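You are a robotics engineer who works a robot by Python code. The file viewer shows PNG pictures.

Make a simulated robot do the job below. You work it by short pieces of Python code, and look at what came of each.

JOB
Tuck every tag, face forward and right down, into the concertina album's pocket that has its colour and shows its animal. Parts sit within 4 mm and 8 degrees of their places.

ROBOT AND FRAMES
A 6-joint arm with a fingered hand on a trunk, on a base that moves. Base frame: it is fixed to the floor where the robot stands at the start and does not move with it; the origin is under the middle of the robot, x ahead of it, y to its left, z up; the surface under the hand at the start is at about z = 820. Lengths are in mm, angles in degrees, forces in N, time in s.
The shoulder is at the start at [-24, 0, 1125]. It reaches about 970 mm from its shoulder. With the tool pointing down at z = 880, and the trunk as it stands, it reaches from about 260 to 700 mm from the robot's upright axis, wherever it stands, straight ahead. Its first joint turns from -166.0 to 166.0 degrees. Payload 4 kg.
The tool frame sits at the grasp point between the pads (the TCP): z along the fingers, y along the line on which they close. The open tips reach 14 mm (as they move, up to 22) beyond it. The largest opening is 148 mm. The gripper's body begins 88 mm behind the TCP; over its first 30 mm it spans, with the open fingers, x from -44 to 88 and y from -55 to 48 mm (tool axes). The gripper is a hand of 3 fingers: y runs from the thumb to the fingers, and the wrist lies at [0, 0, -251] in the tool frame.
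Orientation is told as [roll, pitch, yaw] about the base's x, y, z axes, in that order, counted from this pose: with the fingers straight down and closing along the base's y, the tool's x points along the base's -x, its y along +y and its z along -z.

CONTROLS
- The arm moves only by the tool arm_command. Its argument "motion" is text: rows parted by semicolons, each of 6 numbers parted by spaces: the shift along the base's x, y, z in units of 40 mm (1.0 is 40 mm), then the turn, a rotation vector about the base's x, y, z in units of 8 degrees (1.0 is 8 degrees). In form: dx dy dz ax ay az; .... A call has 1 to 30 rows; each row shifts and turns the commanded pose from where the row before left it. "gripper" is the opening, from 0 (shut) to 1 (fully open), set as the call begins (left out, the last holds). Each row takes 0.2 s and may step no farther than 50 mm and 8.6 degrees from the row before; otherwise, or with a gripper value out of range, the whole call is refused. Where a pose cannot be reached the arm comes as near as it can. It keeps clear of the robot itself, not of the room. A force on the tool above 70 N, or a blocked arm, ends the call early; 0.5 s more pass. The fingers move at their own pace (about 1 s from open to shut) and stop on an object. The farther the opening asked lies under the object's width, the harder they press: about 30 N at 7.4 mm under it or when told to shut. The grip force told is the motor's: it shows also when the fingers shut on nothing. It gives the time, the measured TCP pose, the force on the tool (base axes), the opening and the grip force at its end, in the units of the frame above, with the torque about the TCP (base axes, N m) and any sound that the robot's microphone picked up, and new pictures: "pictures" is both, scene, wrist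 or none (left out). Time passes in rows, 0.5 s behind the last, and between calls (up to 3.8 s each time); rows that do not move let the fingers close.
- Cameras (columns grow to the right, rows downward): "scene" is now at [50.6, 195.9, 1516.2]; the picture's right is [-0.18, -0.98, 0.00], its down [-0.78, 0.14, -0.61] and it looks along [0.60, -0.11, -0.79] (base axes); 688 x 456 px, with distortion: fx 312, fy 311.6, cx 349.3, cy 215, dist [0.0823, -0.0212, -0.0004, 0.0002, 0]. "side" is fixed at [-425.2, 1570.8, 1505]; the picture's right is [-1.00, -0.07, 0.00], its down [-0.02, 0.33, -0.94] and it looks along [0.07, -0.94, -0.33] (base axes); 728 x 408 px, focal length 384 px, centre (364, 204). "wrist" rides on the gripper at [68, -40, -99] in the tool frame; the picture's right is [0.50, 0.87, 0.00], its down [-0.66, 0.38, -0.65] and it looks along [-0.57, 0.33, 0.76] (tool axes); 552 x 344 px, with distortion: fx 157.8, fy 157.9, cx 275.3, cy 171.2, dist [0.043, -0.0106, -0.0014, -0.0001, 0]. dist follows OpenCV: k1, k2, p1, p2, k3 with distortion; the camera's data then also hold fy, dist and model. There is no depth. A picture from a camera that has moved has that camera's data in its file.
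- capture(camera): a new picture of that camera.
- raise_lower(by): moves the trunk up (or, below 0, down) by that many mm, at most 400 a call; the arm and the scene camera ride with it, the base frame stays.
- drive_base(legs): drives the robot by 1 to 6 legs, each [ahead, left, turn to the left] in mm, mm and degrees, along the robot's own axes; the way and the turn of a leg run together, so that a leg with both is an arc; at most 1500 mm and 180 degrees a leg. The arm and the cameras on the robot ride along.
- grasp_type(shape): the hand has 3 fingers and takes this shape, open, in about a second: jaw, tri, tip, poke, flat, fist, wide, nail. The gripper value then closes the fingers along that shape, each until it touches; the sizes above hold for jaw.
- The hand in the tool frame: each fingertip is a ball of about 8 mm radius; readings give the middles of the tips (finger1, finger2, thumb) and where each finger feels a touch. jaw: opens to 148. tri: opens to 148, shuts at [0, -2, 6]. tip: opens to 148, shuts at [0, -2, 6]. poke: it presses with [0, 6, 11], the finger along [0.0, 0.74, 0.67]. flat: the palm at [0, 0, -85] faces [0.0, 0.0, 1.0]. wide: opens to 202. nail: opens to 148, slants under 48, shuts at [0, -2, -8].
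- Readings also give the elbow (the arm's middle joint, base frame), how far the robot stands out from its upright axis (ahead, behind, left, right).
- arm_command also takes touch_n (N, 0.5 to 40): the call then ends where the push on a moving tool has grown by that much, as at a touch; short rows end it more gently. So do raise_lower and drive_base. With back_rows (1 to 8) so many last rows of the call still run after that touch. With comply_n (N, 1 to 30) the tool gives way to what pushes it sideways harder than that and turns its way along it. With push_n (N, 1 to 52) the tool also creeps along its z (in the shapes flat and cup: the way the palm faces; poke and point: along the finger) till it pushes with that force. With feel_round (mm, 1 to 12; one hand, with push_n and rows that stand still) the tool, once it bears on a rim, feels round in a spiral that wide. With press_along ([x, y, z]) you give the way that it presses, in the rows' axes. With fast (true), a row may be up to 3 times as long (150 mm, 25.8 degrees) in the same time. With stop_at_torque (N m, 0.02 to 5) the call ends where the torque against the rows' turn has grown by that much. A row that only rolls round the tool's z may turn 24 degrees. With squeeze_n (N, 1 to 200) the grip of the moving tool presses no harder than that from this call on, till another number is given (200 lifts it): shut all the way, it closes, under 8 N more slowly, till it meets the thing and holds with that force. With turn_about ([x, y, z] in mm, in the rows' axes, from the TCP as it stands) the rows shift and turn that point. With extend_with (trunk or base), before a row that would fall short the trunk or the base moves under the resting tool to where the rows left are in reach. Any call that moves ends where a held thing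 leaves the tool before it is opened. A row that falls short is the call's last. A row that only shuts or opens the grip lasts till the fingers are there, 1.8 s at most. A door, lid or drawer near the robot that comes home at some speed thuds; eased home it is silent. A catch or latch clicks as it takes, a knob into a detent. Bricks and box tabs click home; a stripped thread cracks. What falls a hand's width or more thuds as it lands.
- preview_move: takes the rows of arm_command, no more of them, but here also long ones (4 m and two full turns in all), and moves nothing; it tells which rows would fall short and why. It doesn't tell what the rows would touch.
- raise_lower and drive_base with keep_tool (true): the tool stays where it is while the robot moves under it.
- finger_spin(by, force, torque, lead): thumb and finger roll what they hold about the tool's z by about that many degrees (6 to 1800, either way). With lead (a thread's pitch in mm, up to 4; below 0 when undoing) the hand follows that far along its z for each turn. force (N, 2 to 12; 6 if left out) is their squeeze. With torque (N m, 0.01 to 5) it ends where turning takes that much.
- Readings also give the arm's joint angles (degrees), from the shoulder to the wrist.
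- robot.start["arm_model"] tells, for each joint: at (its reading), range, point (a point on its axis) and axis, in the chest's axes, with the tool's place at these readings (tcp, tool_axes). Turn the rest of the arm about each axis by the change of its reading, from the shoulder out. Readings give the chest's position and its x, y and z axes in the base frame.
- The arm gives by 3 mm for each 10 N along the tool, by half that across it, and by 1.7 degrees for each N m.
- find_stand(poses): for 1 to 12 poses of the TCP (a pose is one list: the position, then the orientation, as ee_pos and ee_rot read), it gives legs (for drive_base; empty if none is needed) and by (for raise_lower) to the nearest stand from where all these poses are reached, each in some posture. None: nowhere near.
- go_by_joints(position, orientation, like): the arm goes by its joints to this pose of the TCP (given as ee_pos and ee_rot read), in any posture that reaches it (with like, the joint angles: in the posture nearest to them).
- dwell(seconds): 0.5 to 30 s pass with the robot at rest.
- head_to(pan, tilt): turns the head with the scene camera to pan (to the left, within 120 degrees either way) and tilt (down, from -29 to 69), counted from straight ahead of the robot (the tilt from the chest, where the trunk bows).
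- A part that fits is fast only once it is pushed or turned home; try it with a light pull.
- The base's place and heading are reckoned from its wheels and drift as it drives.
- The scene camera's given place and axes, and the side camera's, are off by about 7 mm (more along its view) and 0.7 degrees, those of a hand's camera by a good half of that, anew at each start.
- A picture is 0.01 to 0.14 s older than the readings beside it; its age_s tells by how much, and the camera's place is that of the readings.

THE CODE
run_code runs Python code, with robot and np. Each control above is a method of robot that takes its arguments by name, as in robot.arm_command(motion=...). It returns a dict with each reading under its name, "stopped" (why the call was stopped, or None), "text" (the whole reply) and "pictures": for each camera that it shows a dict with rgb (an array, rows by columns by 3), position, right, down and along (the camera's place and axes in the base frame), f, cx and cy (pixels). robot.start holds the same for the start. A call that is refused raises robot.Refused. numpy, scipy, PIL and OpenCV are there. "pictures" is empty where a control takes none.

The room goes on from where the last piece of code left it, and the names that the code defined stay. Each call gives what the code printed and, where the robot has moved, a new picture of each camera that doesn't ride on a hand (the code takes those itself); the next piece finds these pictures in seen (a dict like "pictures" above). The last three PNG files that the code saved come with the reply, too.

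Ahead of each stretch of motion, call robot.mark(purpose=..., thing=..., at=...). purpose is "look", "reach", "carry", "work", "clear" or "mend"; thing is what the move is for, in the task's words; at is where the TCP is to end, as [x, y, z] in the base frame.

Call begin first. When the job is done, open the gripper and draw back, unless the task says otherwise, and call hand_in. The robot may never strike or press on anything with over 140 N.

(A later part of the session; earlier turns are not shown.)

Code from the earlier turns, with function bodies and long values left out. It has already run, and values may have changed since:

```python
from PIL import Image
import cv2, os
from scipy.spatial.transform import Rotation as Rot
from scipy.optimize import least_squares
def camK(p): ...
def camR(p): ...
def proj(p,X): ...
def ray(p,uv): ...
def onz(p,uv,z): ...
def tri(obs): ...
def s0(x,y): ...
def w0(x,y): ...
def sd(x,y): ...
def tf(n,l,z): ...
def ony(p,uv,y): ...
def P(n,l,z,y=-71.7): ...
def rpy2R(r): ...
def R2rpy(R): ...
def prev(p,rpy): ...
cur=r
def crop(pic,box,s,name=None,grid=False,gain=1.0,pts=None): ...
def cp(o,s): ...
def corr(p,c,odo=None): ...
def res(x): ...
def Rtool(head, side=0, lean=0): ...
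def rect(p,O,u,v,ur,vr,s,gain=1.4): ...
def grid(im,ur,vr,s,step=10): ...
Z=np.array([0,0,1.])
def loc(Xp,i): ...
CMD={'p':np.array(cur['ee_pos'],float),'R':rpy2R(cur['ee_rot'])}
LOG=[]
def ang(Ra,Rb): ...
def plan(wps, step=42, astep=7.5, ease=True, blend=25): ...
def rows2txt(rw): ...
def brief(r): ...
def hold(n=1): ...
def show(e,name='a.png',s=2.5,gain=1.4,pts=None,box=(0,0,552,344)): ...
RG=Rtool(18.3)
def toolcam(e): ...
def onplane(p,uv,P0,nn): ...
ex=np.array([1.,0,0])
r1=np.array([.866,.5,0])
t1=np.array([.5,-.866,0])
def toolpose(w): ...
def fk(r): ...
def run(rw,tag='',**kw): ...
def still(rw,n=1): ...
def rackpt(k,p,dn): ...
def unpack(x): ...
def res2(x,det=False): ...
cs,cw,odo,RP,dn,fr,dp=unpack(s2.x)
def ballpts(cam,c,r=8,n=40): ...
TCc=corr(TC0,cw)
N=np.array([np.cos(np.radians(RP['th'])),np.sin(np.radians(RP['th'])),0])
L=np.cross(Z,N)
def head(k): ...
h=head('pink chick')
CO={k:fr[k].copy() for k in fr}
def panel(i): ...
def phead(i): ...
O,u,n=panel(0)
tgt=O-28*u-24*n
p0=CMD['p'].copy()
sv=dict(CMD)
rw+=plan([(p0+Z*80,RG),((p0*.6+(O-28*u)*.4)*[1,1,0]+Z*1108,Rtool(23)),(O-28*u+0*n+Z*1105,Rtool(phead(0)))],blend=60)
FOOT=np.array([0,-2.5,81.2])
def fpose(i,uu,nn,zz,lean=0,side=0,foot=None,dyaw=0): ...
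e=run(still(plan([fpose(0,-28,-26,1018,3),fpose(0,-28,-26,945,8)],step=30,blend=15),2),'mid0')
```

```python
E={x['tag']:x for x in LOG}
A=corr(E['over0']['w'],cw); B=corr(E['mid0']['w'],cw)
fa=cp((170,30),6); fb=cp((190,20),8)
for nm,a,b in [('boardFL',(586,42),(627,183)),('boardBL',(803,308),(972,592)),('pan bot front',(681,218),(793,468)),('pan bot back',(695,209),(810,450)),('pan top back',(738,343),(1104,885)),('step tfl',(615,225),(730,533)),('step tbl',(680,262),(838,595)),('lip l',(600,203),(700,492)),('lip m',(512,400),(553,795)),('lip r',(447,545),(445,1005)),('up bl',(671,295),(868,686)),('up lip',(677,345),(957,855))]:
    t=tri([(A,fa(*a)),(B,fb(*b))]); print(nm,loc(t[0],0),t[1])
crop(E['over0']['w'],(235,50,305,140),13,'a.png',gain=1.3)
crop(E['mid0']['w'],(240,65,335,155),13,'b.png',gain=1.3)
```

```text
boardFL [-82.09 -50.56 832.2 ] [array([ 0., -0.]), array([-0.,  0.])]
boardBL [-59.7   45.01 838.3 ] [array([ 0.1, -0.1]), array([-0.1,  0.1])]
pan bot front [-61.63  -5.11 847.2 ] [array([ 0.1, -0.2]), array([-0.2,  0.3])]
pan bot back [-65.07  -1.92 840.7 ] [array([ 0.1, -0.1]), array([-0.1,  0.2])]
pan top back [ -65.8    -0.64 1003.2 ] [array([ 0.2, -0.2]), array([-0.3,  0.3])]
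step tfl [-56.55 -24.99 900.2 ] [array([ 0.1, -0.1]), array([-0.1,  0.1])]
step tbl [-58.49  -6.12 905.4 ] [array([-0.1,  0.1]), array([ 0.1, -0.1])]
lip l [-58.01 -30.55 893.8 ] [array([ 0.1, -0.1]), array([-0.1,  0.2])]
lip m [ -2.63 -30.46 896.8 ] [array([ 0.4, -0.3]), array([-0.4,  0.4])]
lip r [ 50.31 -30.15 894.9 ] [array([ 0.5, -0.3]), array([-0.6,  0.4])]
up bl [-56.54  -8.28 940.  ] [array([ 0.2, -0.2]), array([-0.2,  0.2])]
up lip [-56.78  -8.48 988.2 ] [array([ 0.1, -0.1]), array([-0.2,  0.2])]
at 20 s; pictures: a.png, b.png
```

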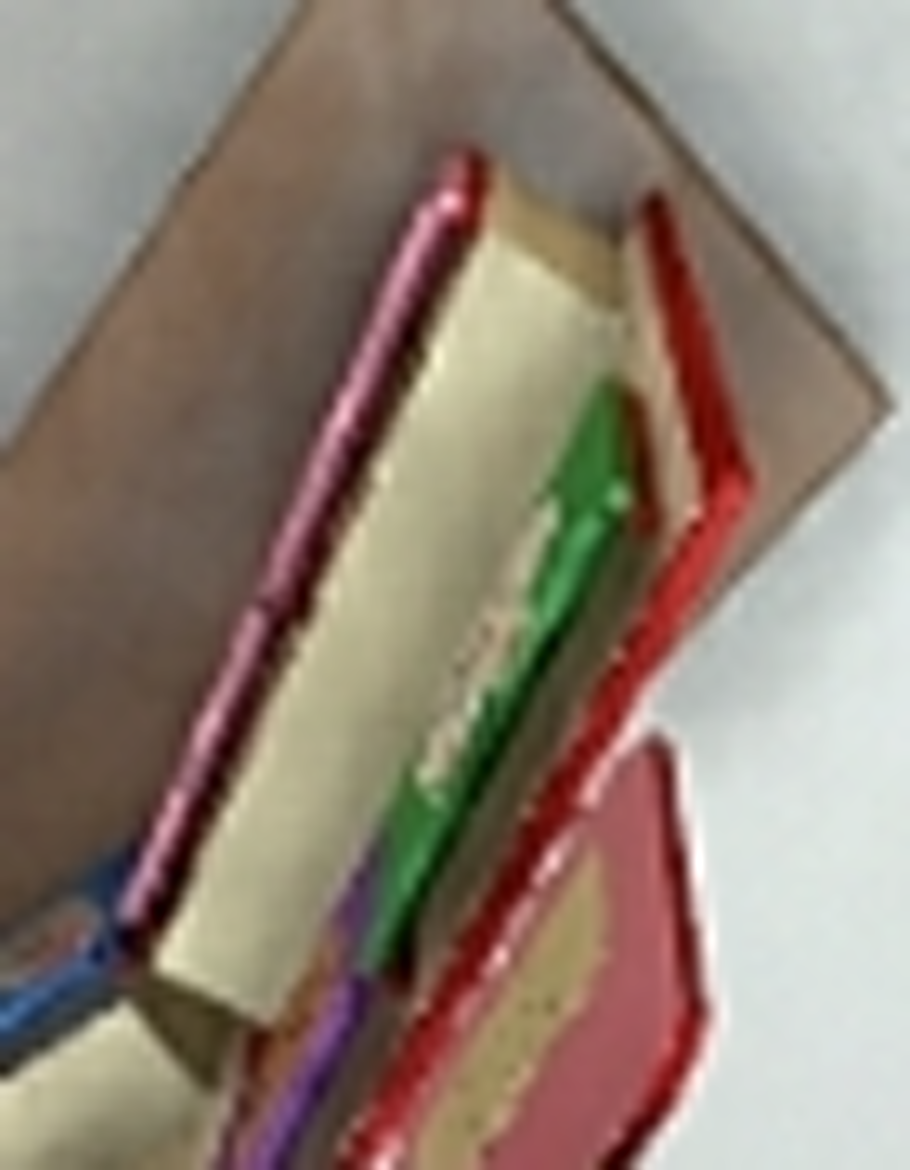

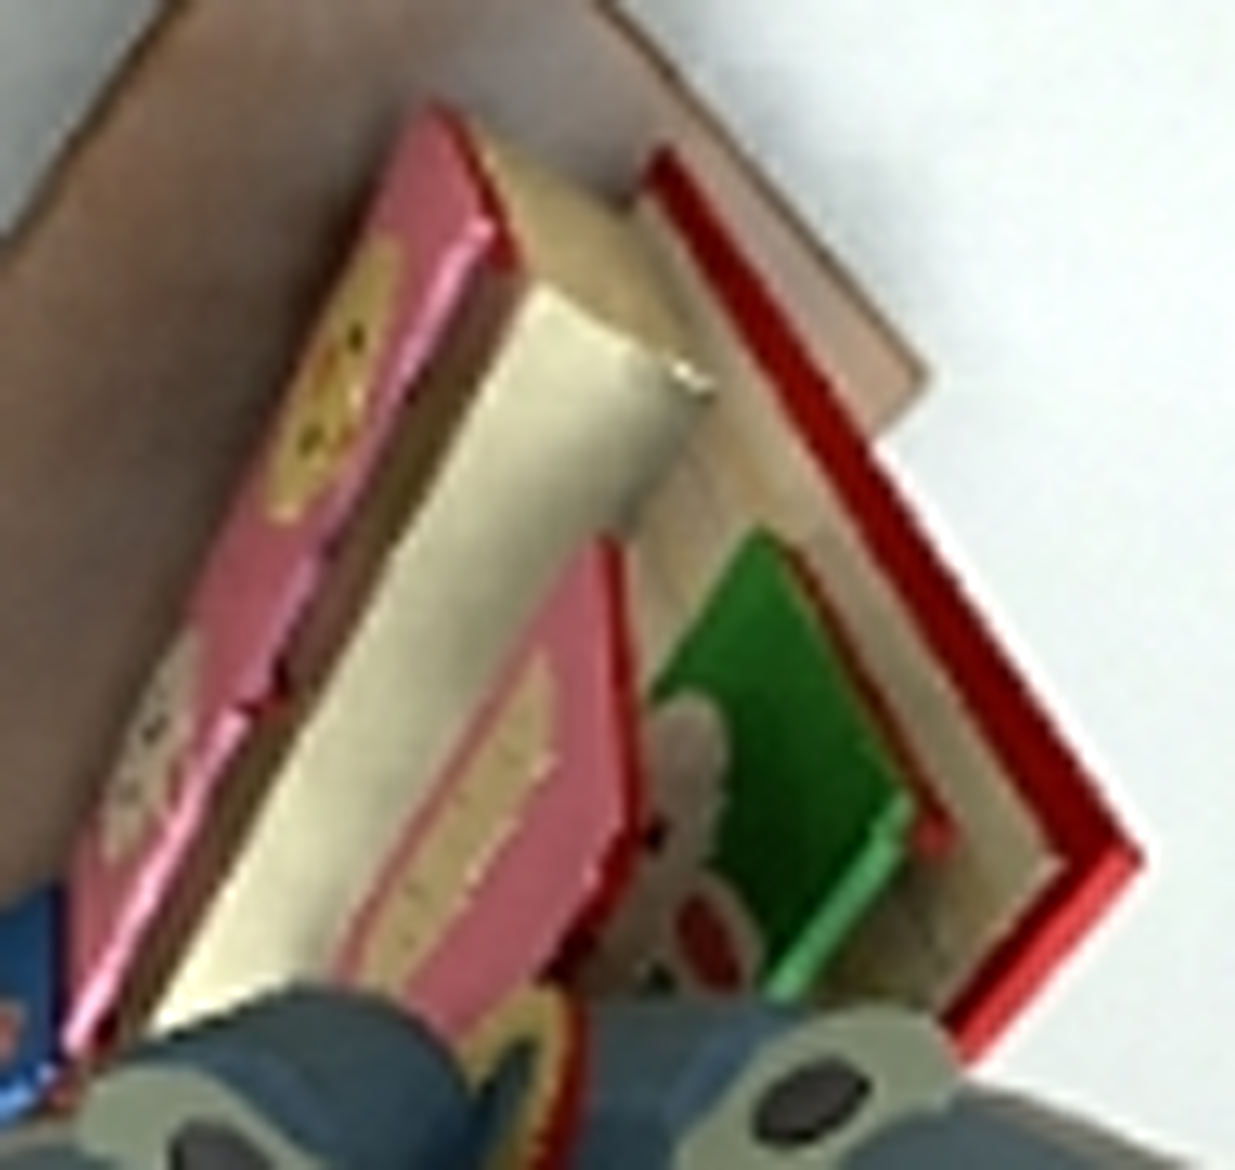

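```python
f=cp((240,65),13)
for nm,q in [('foot front',(592,535)),('foot back',(620,535)),('sh front',(617,830)),('sh back',(645,835))]:
    print(nm,onplane(TCc,[f(*q)],[24,0,0],ex),onplane(TCc,[f(*q)],[0,-3.5 if 'front' in nm else -1.5,0],np.array([0,1.,0])))
e=run(still(plan([fpose(0,-29,-29,911,15)],step=18),2),'low0')
crop(e['w'],(225,55,345,175),10,'b.png',gain=1.3); show(e); crop(seen['side'],(120,150,200,280),8,'c.png',gain=1.4)
```

```text
foot front [[24.   -2.16 74.16]] [[25.6  -3.5  68.03]]
foot back [[24.    0.86 78.66]] [[26.62 -1.5  68.38]]
sh front [[24.   -3.18 19.89]] [[24.4  -3.5  18.85]]
sh back [[24.   -0.97 21.48]] [[24.61 -1.5  19.84]]
t 21.4 pos [393.3, 376.3, 990.7] err [0.7 1.4 0.6] [ 0.1  0.1 -0. ] F [-0.2, -1.3, 0.2] open 1.6 gf 8.3  
   > mean force: [-0.3, 0.06, 0.09]
   > touch: [-, -, [0.4, -4.6, 5.6]]
   > joints allow a turn about the tool's z of: [120.0, -220.0]
   cam-derived err [1.3 2.  0.8] [ 0.23  0.04 -0.05]
at 21 s; pictures: scene, side, b.png, a.png, c.png
```

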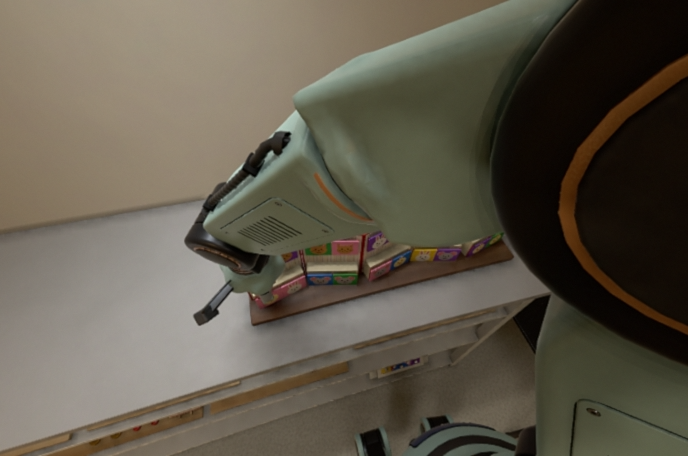

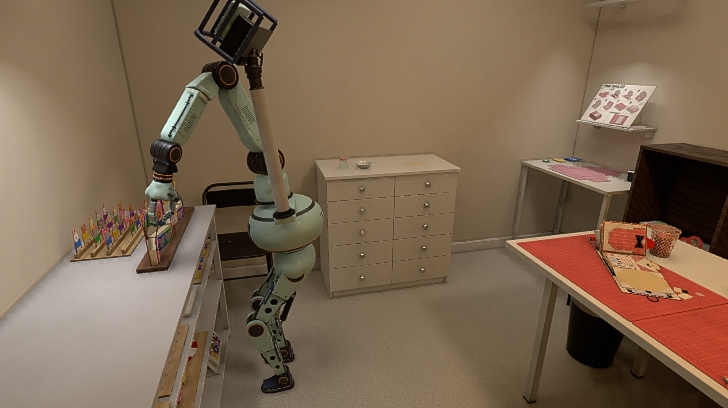

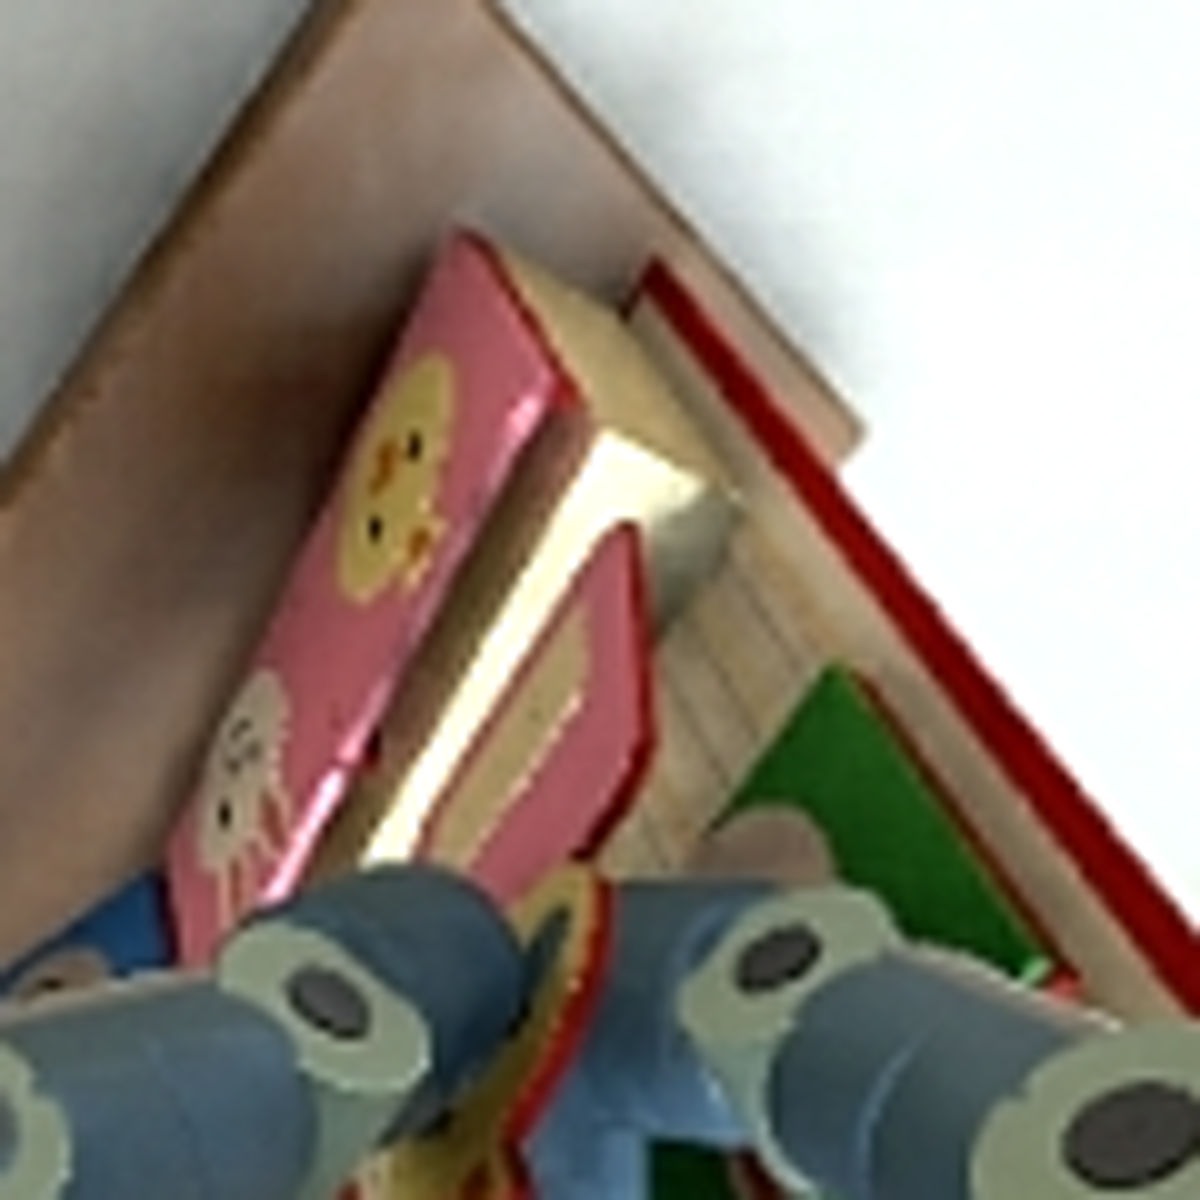

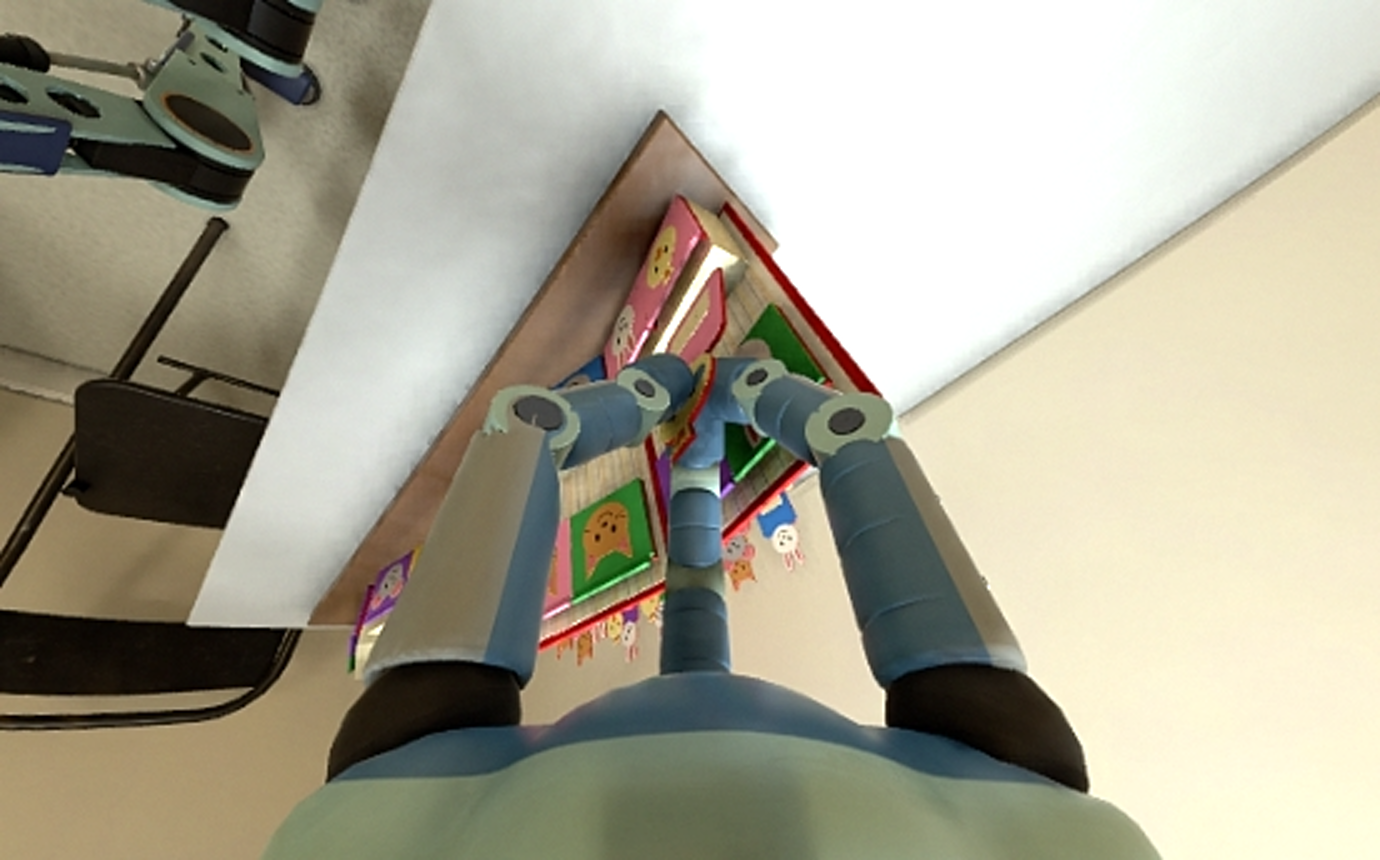

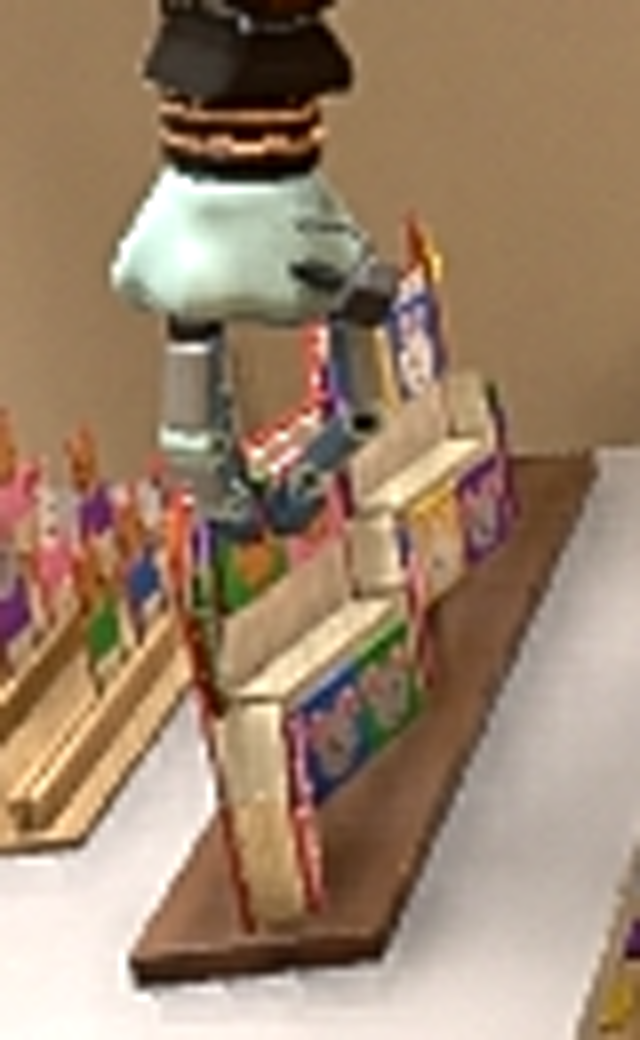

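```python
E={x['tag']:x for x in LOG}
fa=cp((170,30),6); fb=cp((190,20),8); fa2=cp((235,50),13); fb2=cp((240,65),13); fc=cp((225,55),10)
T3=[('boardFL',fa(586,42),fb(627,183),w0(662,110)),('boardBL',fa(803,308),fb(972,592),fc(866,432)),
('pan bot back',fa2(660,185),fb2(667,143),fc(657,256)),('pan top back',fa2(752,478),fb2(1145,858),None),('pan top front',None,fb2(1115,845),None),
('step tfl',fa2(492,228),fb2(537,286),fc(602,430)),('step tbl',fa2(628,315),fb2(715,390),fc(742,502)),('step tfr',fa2(153,972),None,None),
('lip m',fa2(262,605),fb2(247,708),fc(358,760)),('low bl',fa2(452,152),fb2(425,103),fc(456,232)),('low wall',None,fb2(515,272),fc(578,405)),
('up bl',fa2(610,378),fb2(760,525),fc(835,662)),('up lip',fa2(622,490),fb2(912,790),fc(1047,965)),('up wall',fa2(655,535),fb2(948,845),fc(1082,990)),
('eyeL',None,fb2(355,338),fc(414,446)),('eyeR',None,fb2(311,440),fc(375,530))]
cams=[corr(E[k]['w'],cw) for k in ('over0','mid0','low0')]
for t in T3:
    o=[(c,q) for c,q in zip(cams,t[1:]) if q is not None]
    if len(o)>1:
        x=tri(o); print(t[0],loc(x[0],0),x[1])
O,u,n=panel(0)
for zz in (899,901,903):
    print(zz,[loc(onz(cams[0],[q],zz)[0],0) for q in (fa2(492,228),fa2(153,972))],[loc(onz(cams[1],[q],zz)[0],0) for q in (fb2(537,286),fb2(155,1030))],[loc(onz(cams[2],[q],zz)[0],0) for q in (fc(602,430),fc(362,862))])
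print('foot',onplane(TCc,[fc(605,540),fc(520,680),fc(415,858)],[0,0,81.2],Z),onplane(TCc,[fc(615,525),fc(638,522)],[0,0,77],Z))
pt,Rt=E['low0']['cp'],E['low0']['cR']
for q in onplane(TCc,[fc(605,540),fc(415,858)],[0,0,81.2],Z): print(loc(pt+Rt@q,0))
```

```text
boardFL [-82.32 -50.54 832.4 ] [array([ 0.1, -0.2]), array([ 0.1, -0.2]), array([-0.3,  0.6])]
boardBL [-60.25  44.3  840.8 ] [array([ 0.1, -0.3]), array([0.2, 0.2]), array([-0.4,  0.2])]
pan bot back [-66.14  -2.9  844.1 ] [array([ 0.1, -0.2]), array([0.1, 0. ]), array([-0.2,  0.2])]
pan top back [ -66.09   -1.29 1004.5 ] [array([ 0.1, -0.1]), array([-0.1,  0.1])]
step tfl [-56.7  -24.66 900.9 ] [array([-0., -0.]), array([ 0.2, -0. ]), array([-0.2,  0.1])]
step tbl [-57.74  -5.29 903.8 ] [array([0.1, 0.1]), array([-0.2, -0.3]), array([0.1, 0.3])]
lip m [ -3.79 -30.45 897.6 ] [array([ 0.8, -0.6]), array([ 0.1, -0.2]), array([-1.1,  1.1])]
low bl [-55.65 -30.73 846.  ] [array([ 0.5, -0.7]), array([-0.2,  0.2]), array([-0.4,  0.6])]
low wall [-55.74 -25.38 893.8 ] [array([ 0.3, -0.4]), array([-0.3,  0.4])]
up bl [-57.09  -8.41 940.7 ] [array([ 0.2, -0.5]), array([0.1, 0.4]), array([-0.5,  0.2])]
up lip [-57.61  -8.67 989.3 ] [array([ 0.4, -0.8]), array([-0. ,  1.1]), array([-0.6, -0.1])]
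up wall [-56.18  -3.91 989.9 ] [array([ 0.5, -0.9]), array([0.3, 0.5]), array([-1.2,  0.6])]
eyeL [-36.1 -31.1 868.2] [array([ 0.1, -0.1]), array([-0.1,  0.1])]
eyeR [-23.64 -30.36 867.3 ] [array([ 0., -0.]), array([-0.,  0.])]
899 [array([-56.46, -24.48, 899.  ]), array([ 54.76, -23.8 , 899.  ])] [array([-56.23, -24.34, 899.  ]), array([ 39.59, -22.5 , 899.  ])] [array([-56.45, -23.61, 899.  ]), array([  7.7 , -22.61, 899.  ])]
901 [array([-56.72, -24.59, 901.  ]), array([ 53.77, -23.91, 901.  ])] [array([-56.61, -24.91, 901.  ]), array([ 38.33, -23.09, 901.  ])] [array([-56.92, -24.58, 901.  ]), array([  6.5 , -23.59, 901.  ])]
903 [array([-56.99, -24.69, 903.  ]), array([ 52.79, -24.02, 903.  ])] [array([-56.99, -25.48, 903.  ]), array([ 37.08, -23.67, 903.  ])] [array([-57.4 , -25.55, 903.  ]), array([  5.3 , -24.57, 903.  ])]
foot [[ 19.55   0.99  81.2 ]
 [  0.74   0.93  81.2 ]
 [-26.71   1.22  81.2 ]] [[22.59  0.12 77.  ]
 [24.1   2.12 77.  ]]
[-49.82 -23.3  912.78]
[ -3.57 -23.11 912.67]
at 21 s; pictures: none, as the robot has not moved
```

```python
print('thumb',onplane(TCc,[fb(197,1160),fb(537,1078)],ex*8,ex))
a=onplane(TCc,[fb(1186,1182),fb(898,1036)],t1*8,t1); print('f1',np.c_[a@r1,a[:,2]])
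a=onplane(TCc,[w0(924,400),w0(821,347)],t1*8,t1); print('f1 37',np.c_[a@r1,a[:,2]])
print('thumb 37',onplane(TCc,[w0(463,396),w0(589,365)],ex*8,ex))
w=E['mid0']['w']
im1=grid(rect(dict(TCc,rgb=w['rgb']),ex*7,np.array([0,1.,0]),-Z,(-70,20),(-20,110),7),(-70,20),(-20,110),7)
im2=grid(rect(dict(TCc,rgb=w['rgb']),t1*7,r1,-Z,(-20,70),(-20,110),7),(-20,70),(-20,110),7)
Image.fromarray(np.hstack([im1,im2])).save('a.png')
```

```text
thumb [[  8.   -42.06 -34.22]
 [  8.   -19.87  -8.69]]
f1 [[ 41.84 -36.26]
 [ 25.69  -6.48]]
f1 37 [[ 55.73 -38.95]
 [ 43.82  -7.95]]
thumb 37 [[  8.   -55.2  -37.47]
 [  8.   -35.38  -9.92]]
at 21 s; pictures: a.png
```

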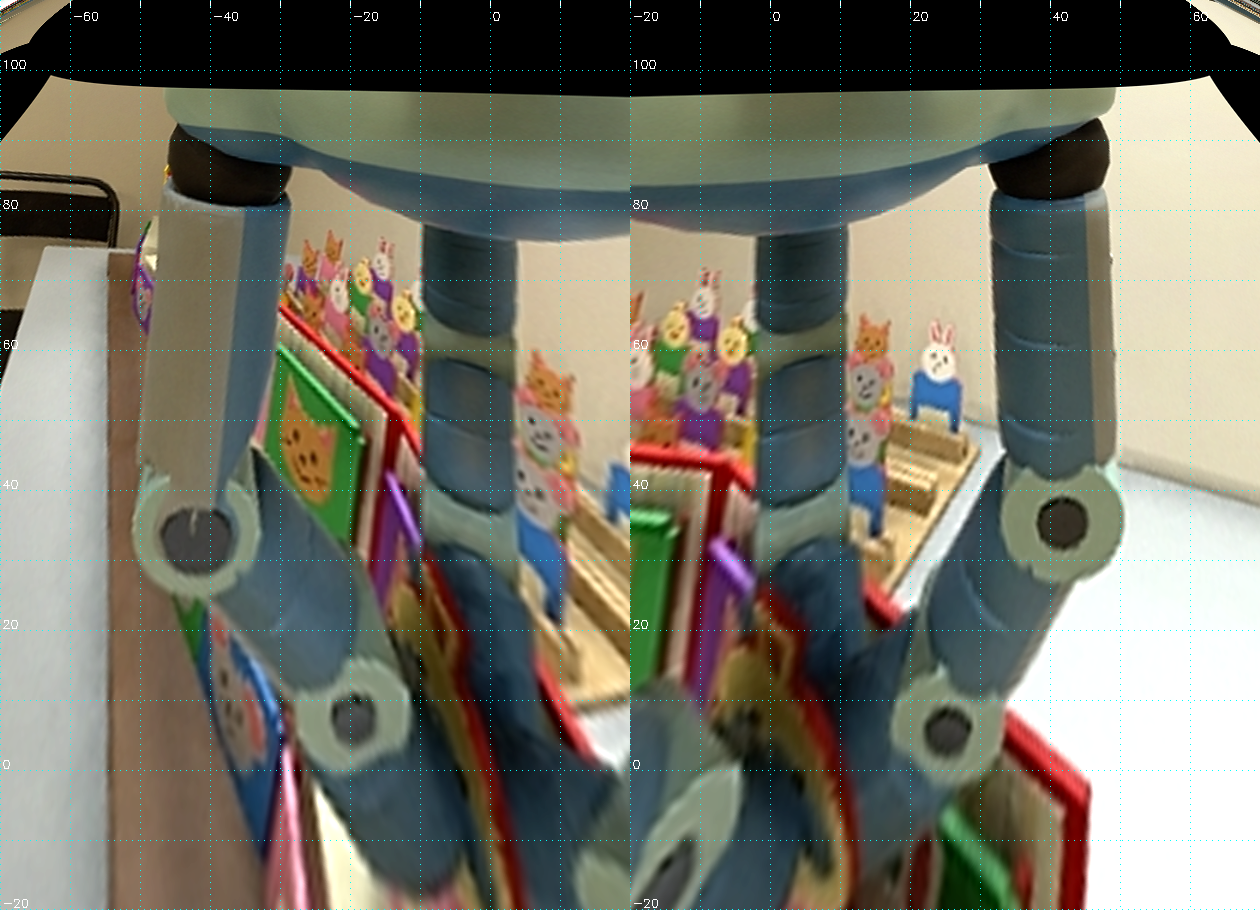

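```python
def handpts(op=2):
    t=(op-2)/35.
    ch=np.array([[39,-88],[42+13.7*t,-36-3*t],[25.5+18.3*t,-7-1*t],[8.5+18.2*t,6]])
    P_=[];R_=[]
    for a in (30,150,270):
        d=np.array([np.cos(np.radians(a)),np.sin(np.radians(a)),0])
        for i in range(3):
            for s in np.linspace(0,1,8):
                q=ch[i]*(1-s)+ch[i+1]*s; P_.append(d*q[0]+Z*q[1]); R_.append(9.5)
        for zz in (-102,-120): P_.append(d*37+Z*zz); R_.append(16)
    for a in range(0,360,30):
        for zz in (-96,-110,-128): P_.append(np.array([38*np.cos(np.radians(a)),38*np.sin(np.radians(a)),zz])); R_.append(10)
    P_.append(np.array([72,-42,-103.])); R_.append(22)
    return np.array(P_),np.array(R_)
BOX=[((-66,-4,840),(64,-1,1004)),((-57,-9.5,940),(55,-4,991)),((-57,-24.5,840),(54,-4,902)),((-57,-31,845),(54,-24.5,895))]
def boxd(q,b):
    lo,hi=np.array(b[0]),np.array(b[1]); d=np.maximum(lo-q,q-hi)
    return np.linalg.norm(np.maximum(d,0),axis=1)+np.minimum(d.max(1),0)
def clear(p,R,op=2,extra=()):
    P_,R_=handpts(op); W=p+P_@R.T; best=1e9
    for i in range(5):
        O,u,n=panel(i); q=np.c_[(W-O)@u,(W-O)@n,W[:,2]]
        for b in BOX+[bb for j,bb in extra if j==i]: best=min(best,(boxd(q,b)-R_).min())
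    return round(best,1)
GRIP=np.array([0,-2.5,6.])
def gpose(i,uu,nn,zz,lean,side=0,dyaw=0): return fpose(i,uu,nn,zz,lean,side,GRIP,dyaw)
for i,uu in ((0,-29),(0,26),(1,-29),(1,26)):
    print(i,uu)
    for nn,zz in ((-50,967),(-39,954),(-32.5,940),(-30,921)):
        print('  ',nn,zz,[clear(*gpose(i,uu,nn,zz,le)) for le in (10,15,20,25,30)],[clear(*gpose(i,uu,nn,zz,le),op=14) for le in (10,15,20,25,30)])
print(loc(CMD['p']+CMD['R']@GRIP,0),loc(E['low0']['cp']+E['low0']['cR']@GRIP,0))
```

```text
0 -29
   -50 967 [np.float64(17.3), np.float64(19.5), np.float64(21.1), np.float64(22.7), np.float64(24.3)] [np.float64(14.6), np.float64(16.7), np.float64(18.3), np.float64(20.0), np.float64(21.7)]
   -39 954 [np.float64(5.0), np.float64(8.3), np.float64(10.1), np.float64(11.7), np.float64(13.3)] [np.float64(2.7), np.float64(5.7), np.float64(7.3), np.float64(9.0), np.float64(10.7)]
   -32.5 940 [np.float64(-2.3), np.float64(1.7), np.float64(3.6), np.float64(5.2), np.float64(6.8)] [np.float64(-4.5), np.float64(-0.8), np.float64(0.8), np.float64(2.5), np.float64(4.2)]
   -30 921 [np.float64(-4.8), np.float64(-0.8), np.float64(1.2), np.float64(2.7), np.float64(4.3)] [np.float64(-7.0), np.float64(-3.2), np.float64(-1.7), np.float64(-0.0), np.float64(1.7)]
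0 26
   -50 967 [np.float64(17.3), np.float64(19.5), np.float64(21.1), np.float64(22.7), np.float64(24.3)] [np.float64(13.6), np.float64(16.2), np.float64(18.3), np.float64(20.0), np.float64(21.7)]
   -39 954 [np.float64(4.4), np.float64(7.8), np.float64(10.1), np.float64(11.7), np.float64(13.3)] [np.float64(1.0), np.float64(4.1), np.float64(7.3), np.float64(9.0), np.float64(10.7)]
   -32.5 940 [np.float64(-3.3), np.float64(0.2), np.float64(3.6), np.float64(5.2), np.float64(6.8)] [np.float64(-7.1), np.float64(-3.4), np.float64(0.3), np.float64(2.5), np.float64(4.2)]
   -30 921 [np.float64(-5.1), np.float64(-2.0), np.float64(1.2), np.float64(2.7), np.float64(4.3)] [np.float64(-9.3), np.float64(-5.7), np.float64(-1.9), np.float64(-0.0), np.float64(1.7)]
1 -29
   -50 967 [np.float64(16.1), np.float64(18.7), np.float64(21.1), np.float64(22.7), np.float64(24.3)] [np.float64(12.0), np.float64(14.6), np.float64(16.8), np.float64(18.8), np.float64(20.5)]
   -39 954 [np.float64(2.9), np.float64(6.3), np.float64(9.5), np.float64(11.7), np.float64(13.3)] [np.float64(-0.6), np.float64(2.6), np.float64(5.9), np.float64(8.7), np.float64(10.7)]
   -32.5 940 [np.float64(-4.9), np.float64(-1.4), np.float64(2.3), np.float64(5.2), np.float64(6.8)] [np.float64(-8.7), np.float64(-5.0), np.float64(-1.2), np.float64(2.5), np.float64(4.2)]
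   -30 921 [np.float64(-6.8), np.float64(-3.6), np.float64(0.1), np.float64(2.7), np.float64(4.3)] [np.float64(-10.8), np.float64(-7.2), np.float64(-3.5), np.float64(-0.0), np.float64(1.7)]
1 26
   -50 967 [np.float64(17.3), np.float64(19.5), np.float64(21.1), np.float64(22.7), np.float64(24.3)] [np.float64(14.6), np.float64(16.7), np.float64(18.3), np.float64(20.0), np.float64(21.7)]
   -39 954 [np.float64(5.0), np.float64(8.3), np.float64(10.1), np.float64(11.7), np.float64(13.3)] [np.float64(2.7), np.float64(5.7), np.float64(7.3), np.float64(9.0), np.float64(10.7)]
   -32.5 940 [np.float64(-2.3), np.float64(1.7), np.float64(3.6), np.float64(5.2), np.float64(6.8)] [np.float64(-4.5), np.float64(-0.8), np.float64(0.8), np.float64(2.5), np.float64(4.2)]
   -30 921 [np.float64(-4.8), np.float64(-0.8), np.float64(1.2), np.float64(2.7), np.float64(4.3)] [np.float64(-7.0), np.float64(-3.2), np.float64(-1.7), np.float64(-0.0), np.float64(1.7)]
[-29.   -48.46 983.64] [-30.03 -46.26 984.41]
at 21 s; pictures: none, as the robot has not moved
```

```python
O,u,n=panel(0)
Rz=Rot.from_euler('z',0.4,degrees=True).as_matrix()
p1=CMD['p']+1*u-5.2*n-3*Z; p2=p1-14*Z
e=run(plan([(p1,Rz@CMD['R']),(p2,Rz@CMD['R'])],step=5,blend=3,ease=False),'in0',touch_n=2.5)
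crop(e['w'],(225,55,345,175),10,'b.png',gain=1.3)
```

```text
t 22.8 pos [389.6, 372.6, 973.2] err [0.9 1.3 0.1] [ 0.1  0.1 -0. ] F [0.6, -0.3, 1.2] open 1.6 gf 8.0  
   > touch: [-, -, [-0.3, -3.9, 6.2]]
   > joints allow a turn about the tool's z of: [120.0, -220.0]
   cam-derived err [0.6 2.  0.1] [0.1  0.03 0.11]
at 23 s; pictures: scene, side, b.png
```

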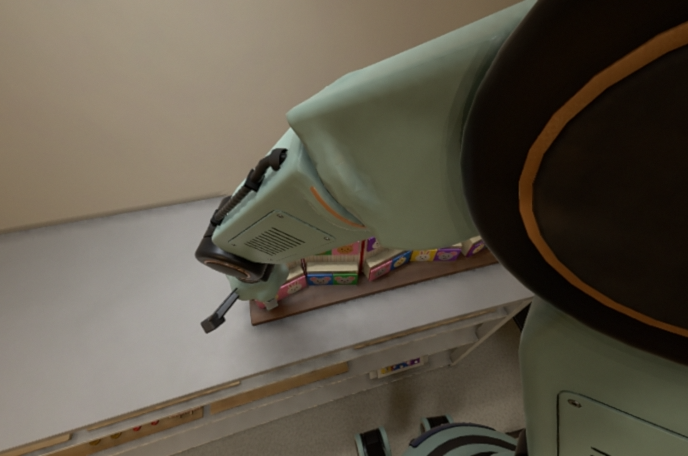

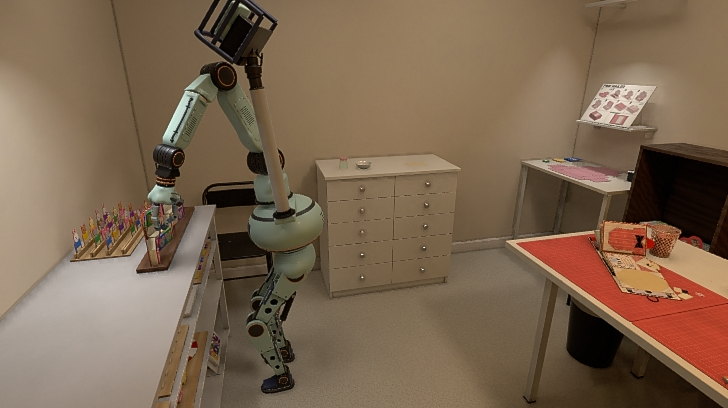

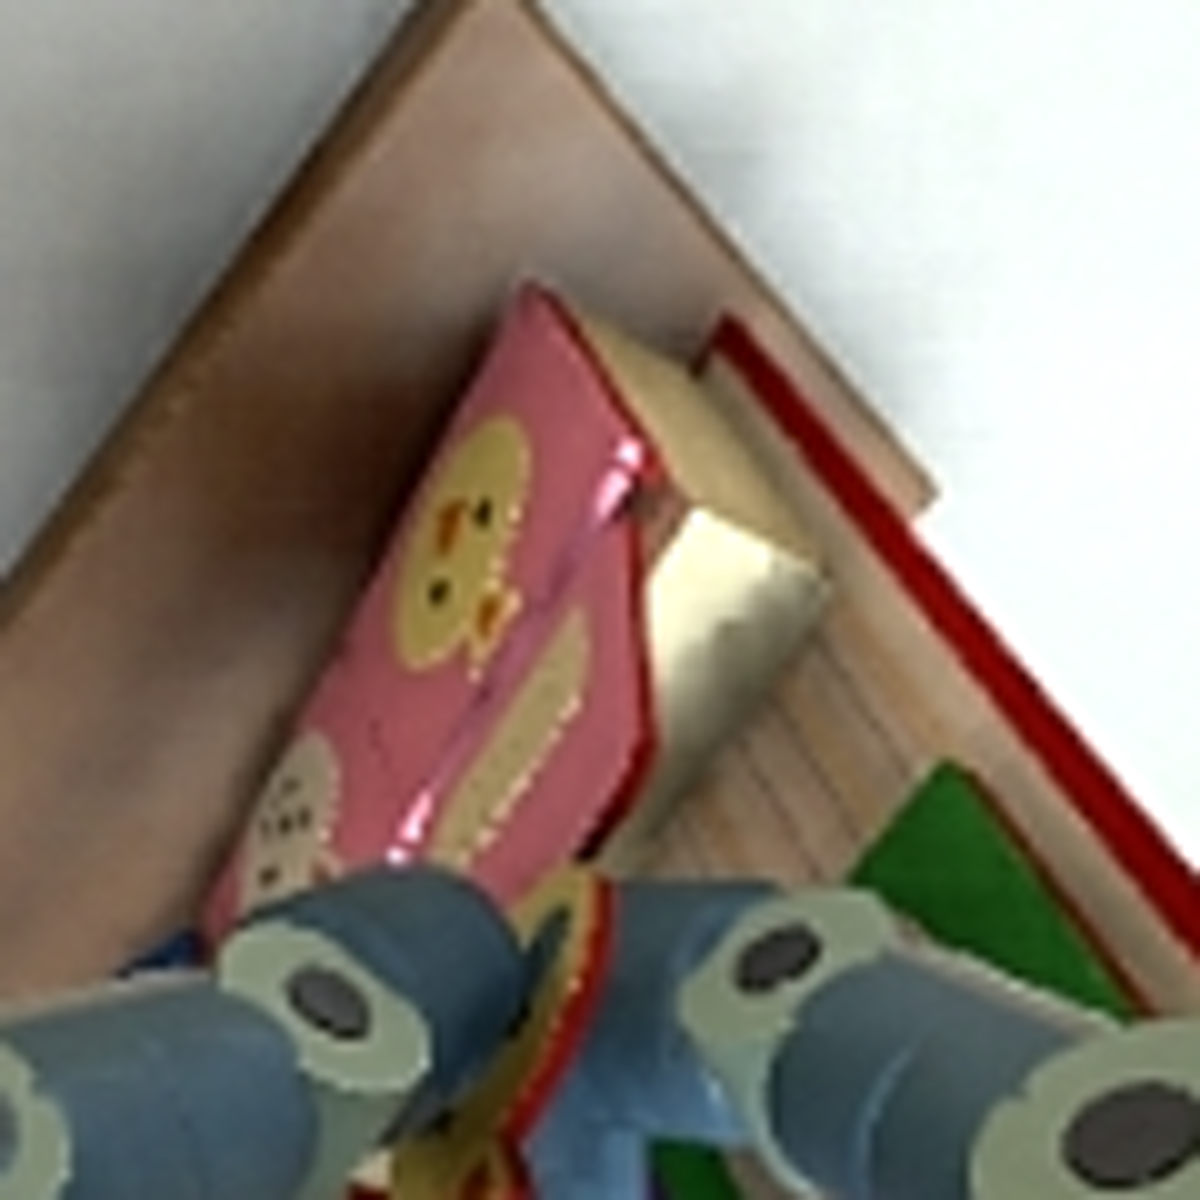

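```python
gc=loc(CMD['p']+CMD['R']@GRIP,0); print(gc)
e=run(plan([gpose(0,gc[0],gc[1]+2,gc[2]-9,15,dyaw=.4),gpose(0,gc[0],gc[1]+8,gc[2]-16,17,dyaw=.4)],step=5,astep=1.5,blend=3,ease=False),'in1',touch_n=3)
crop(e['w'],(225,55,345,175),10,'b.png',gain=1.3)
```

```text
[-27.99 -53.66 966.64]
t 23.9 pos [388.5, 371.5, 969.2] err [-6.8 -3.9 12.1] [-0.9  1.8 -0. ] F [0.1, 0.0, 2.0] open 2.0 gf 7.9 STOP stopped in row 3: the force on the tool changed by as much as was asked; the commanded pose now lies on the row's line, as far along as the tool got
   > touch: [-, -, [0.1, -4.8, 4.8]]
   > joints allow a turn about the tool's z of: [120.0, -220.0]
   > stopped in row 3: the force on the tool changed by as much as was asked; the commanded pose now lies on the row's line, as far along as the tool got
   cam-derived err [0.  1.2 1.2] [ 0.09 -0.02  0.11]
at 24 s; pictures: scene, side, b.png
```

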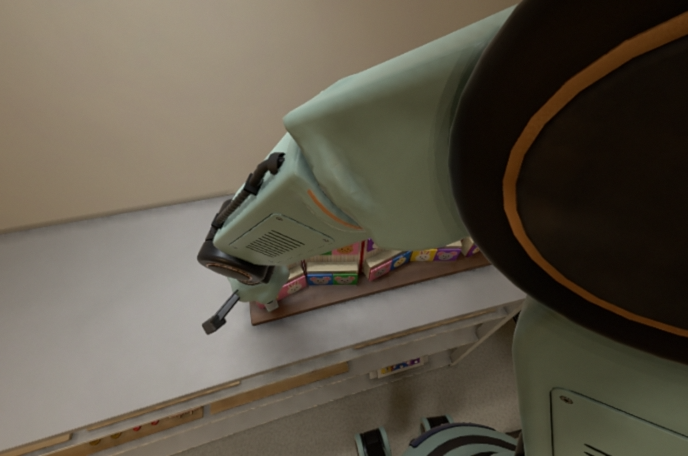

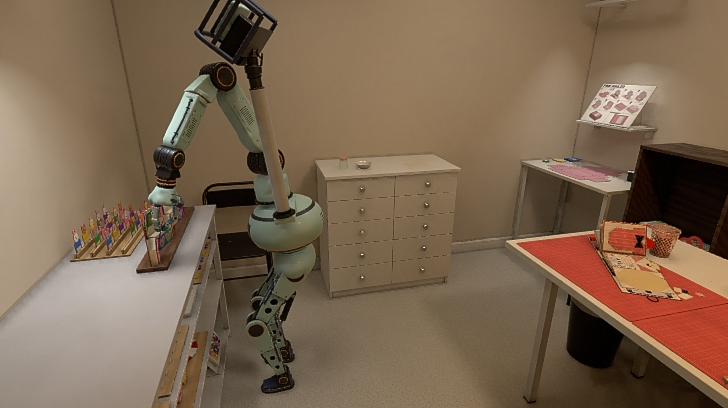

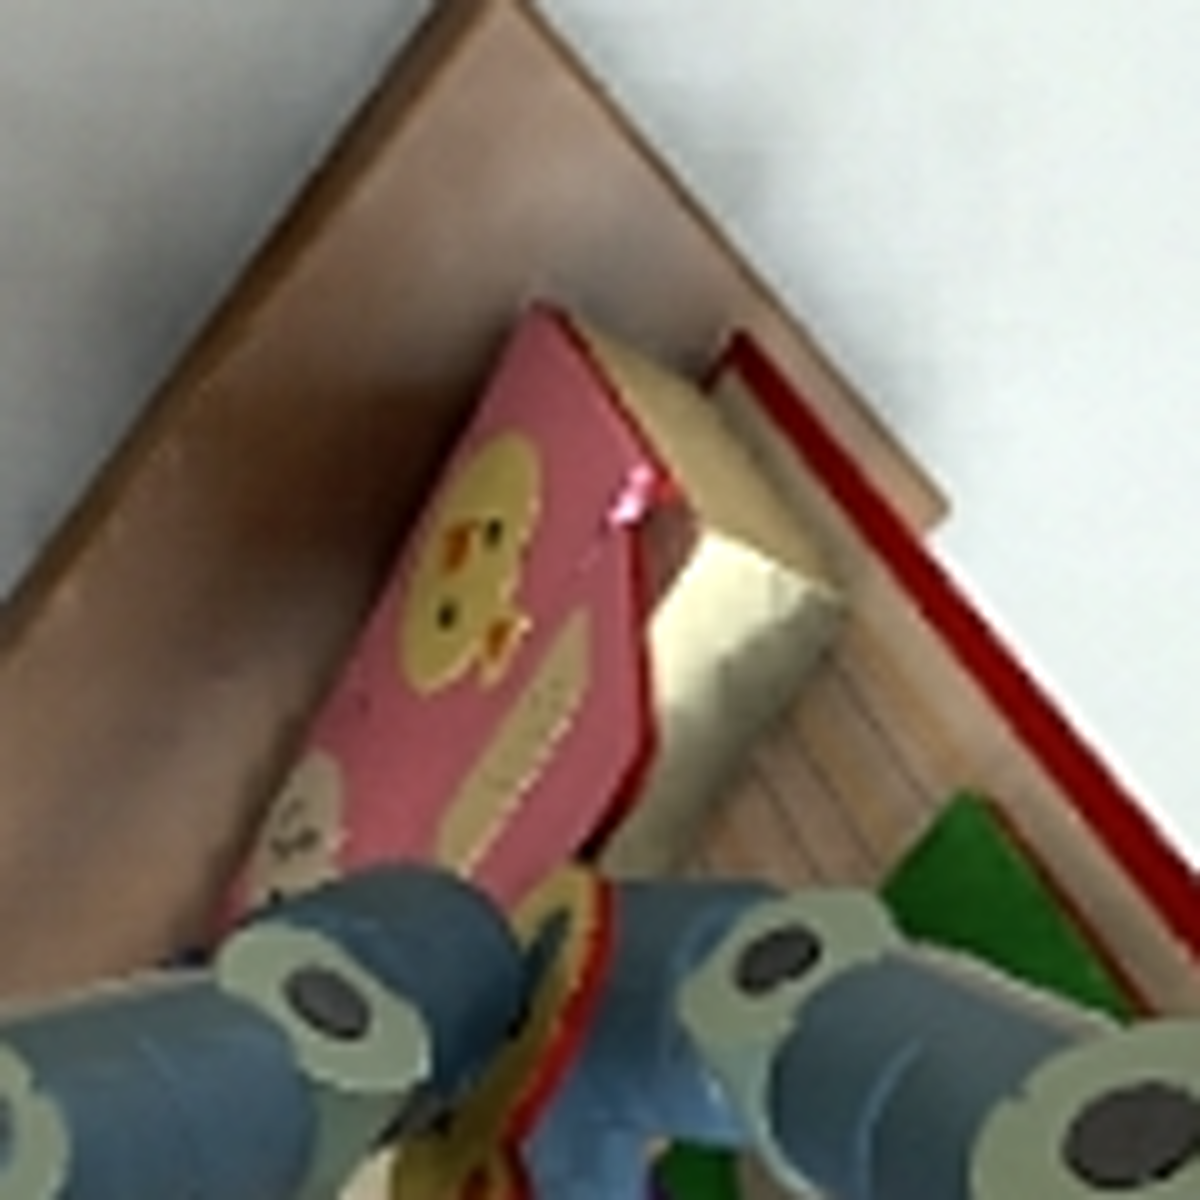

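```python
E={x['tag']:x for x in LOG}
ims=[]
for k in ('low0','in0','in1'):
    a=E[k]['w']['rgb'][85:150,255:305].astype(float)
    a=np.clip((a-20)*1.7,0,255).astype(np.uint8)
    ims.append(cv2.resize(a,None,fx=10,fy=10,interpolation=cv2.INTER_LANCZOS4))
Image.fromarray(np.hstack(ims)).save('a.png')
T5={t[0]:list(t[1:])+[None,None] for t in T3}
for k,a,b in [('boardBL',(938,494),(951,515)),('pan bot back',(729,310),(741,329)),('step tfl',(697,508),(707,531)),('step tbl',(833,582),(847,602)),('low bl',(527,280),(538,302)),('low wall',(668,485),(680,503)),('eyeL',(483,513),(493,533)),('eyeR',(438,594),(447,616)),('up bl',(946,758),(966,790))]:
    T5[k][3]=fc(*a); T5[k][4]=fc(*b)
T5={k:v for k,v in T5.items() if sum(q is not None for q in v)>1 and k not in('lip m','up wall')}
vk=['over0','mid0','low0','in0','in1']; kk=list(T5)
def rb(x):
    dp=x[:30].reshape(5,6); Pn=x[30:].reshape(-1,3); r=[]
    for j,v in enumerate(vk):
        c=corr(E[v]['w'],cw+dp[j]); idx=[i for i,k in enumerate(kk) if T5[k][j] is not None]
        r.append(((proj(c,Pn[idx])-np.array([T5[kk[i]][j] for i in idx]))/.3).ravel())
    return np.r_[np.concatenate(r),(dp/[.6,.6,.6,.1,.1,.1]).ravel()]
x0=np.r_[np.zeros(30),np.ravel([tri([(corr(E[v]['w'],cw),q) for v,q in zip(vk,T5[k]) if q is not None])[0] for k in kk])]
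s3=least_squares(rb,x0,loss='soft_l1'); dp3=s3.x[:30].reshape(5,6); print(dp3,np.sqrt(np.mean(s3.fun**2)))
for k,q in zip(kk,s3.x[30:].reshape(-1,3)): print(k,loc(q,0))
for j in (2,3,4):
    pt,Rt=toolpose(corr(E[vk[j]]['w'],dp3[j]))
    print(vk[j],[loc(pt+Rt@q,0) for q in onplane(TCc,[fc(605,540),fc(415,858)],[0,0,81.2],Z)],loc(pt+Rt@GRIP,0),loc(E[vk[j]]['p']+E[vk[j]]['R']@GRIP,0))
print(cur['text'])
```

```text
[[ 0.38 -0.53 -0.12 -0.04 -0.04 -0.03]
 [ 0.17  0.13 -0.6  -0.07 -0.01 -0.04]
 [-0.18 -0.4   0.09 -0.01  0.02  0.01]
 [-0.19  0.82  0.11  0.06 -0.   -0.  ]
 [-0.14  0.14  0.38  0.02  0.02  0.03]] 0.682739846592248
boardFL [-82.87 -50.34 830.23]
boardBL [-60.71  44.08 841.47]
pan bot back [-66.36  -2.25 841.25]
pan top back [ -66.76   -1.31 1004.95]
step tfl [-57.14 -24.68 900.53]
step tbl [-57.57  -4.53 901.27]
low bl [-56.17 -29.61 841.24]
low wall [-56.25 -25.39 893.52]
up bl [-57.52  -8.18 939.89]
up lip [-57.97  -8.42 988.97]
eyeL [-36.12 -31.01 867.08]
eyeR [-23.21 -29.95 864.96]
low0 [array([-49.94, -23.55, 912.36]), array([ -3.68, -23.36, 912.25])] [-30.14 -46.48 983.99] [-29.88 -47.13 984.26]
in0 [array([-48.42, -29.31, 895.65]), array([ -2.17, -28.68, 895.67])] [-28.61 -52.04 967.34] [-28.68 -52.23 966.76]
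in1 [array([-48.96, -30.28, 892.13]), array([ -2.7 , -29.67, 892.01])] [-28.94 -53.01 963.77] [-28.34 -53.74 962.76]
time: 23.9
ee_pos: [388.5, 371.5, 969.2]
ee_rot: [15.0, 0.2, -57.8]
ft_force: [0.1, 0.0, 2.0]
ft_torque: [-0.01, -0.02, -0.01]
opening: 2.0
gripper_force: 7.9
shape: jaw
fingertips: [[5.6, 4.4, 5.4], [-5.4, 4.6, 4.7], [0.3, -9.7, 5.4]]
touch: [-, -, [0.1, -4.8, 4.8]]
joint angles: [-44.3, 14.1, 0.0, 123.8, -27.5, 25.3, 48.7]
elbow: [227.9, 122.8, 1461.0]
joints allow a turn about the tool's z of: [120.0, -220.0]
trunk travel left (down, up): [-275.0, 42.0]
robot x, y, heading: [140.7, 11.2, 14.0]
stands out: [365.0, 278.0, 359.0, 260.0]
chest position: [84.6, -2.4, 1129.1]
chest axes: [[0.963, 0.2347, -0.1321], [-0.2368, 0.9716, 0.0001], [0.1283, 0.0312, 0.9912]]
head pan, tilt: [-10.2, 52.5]
stops so far: 1
stopped in row 3: the force on the tool changed by as much as was asked; the commanded pose now lies on the row's line, as far along as the tool got
at 24 s; pictures: a.png
```

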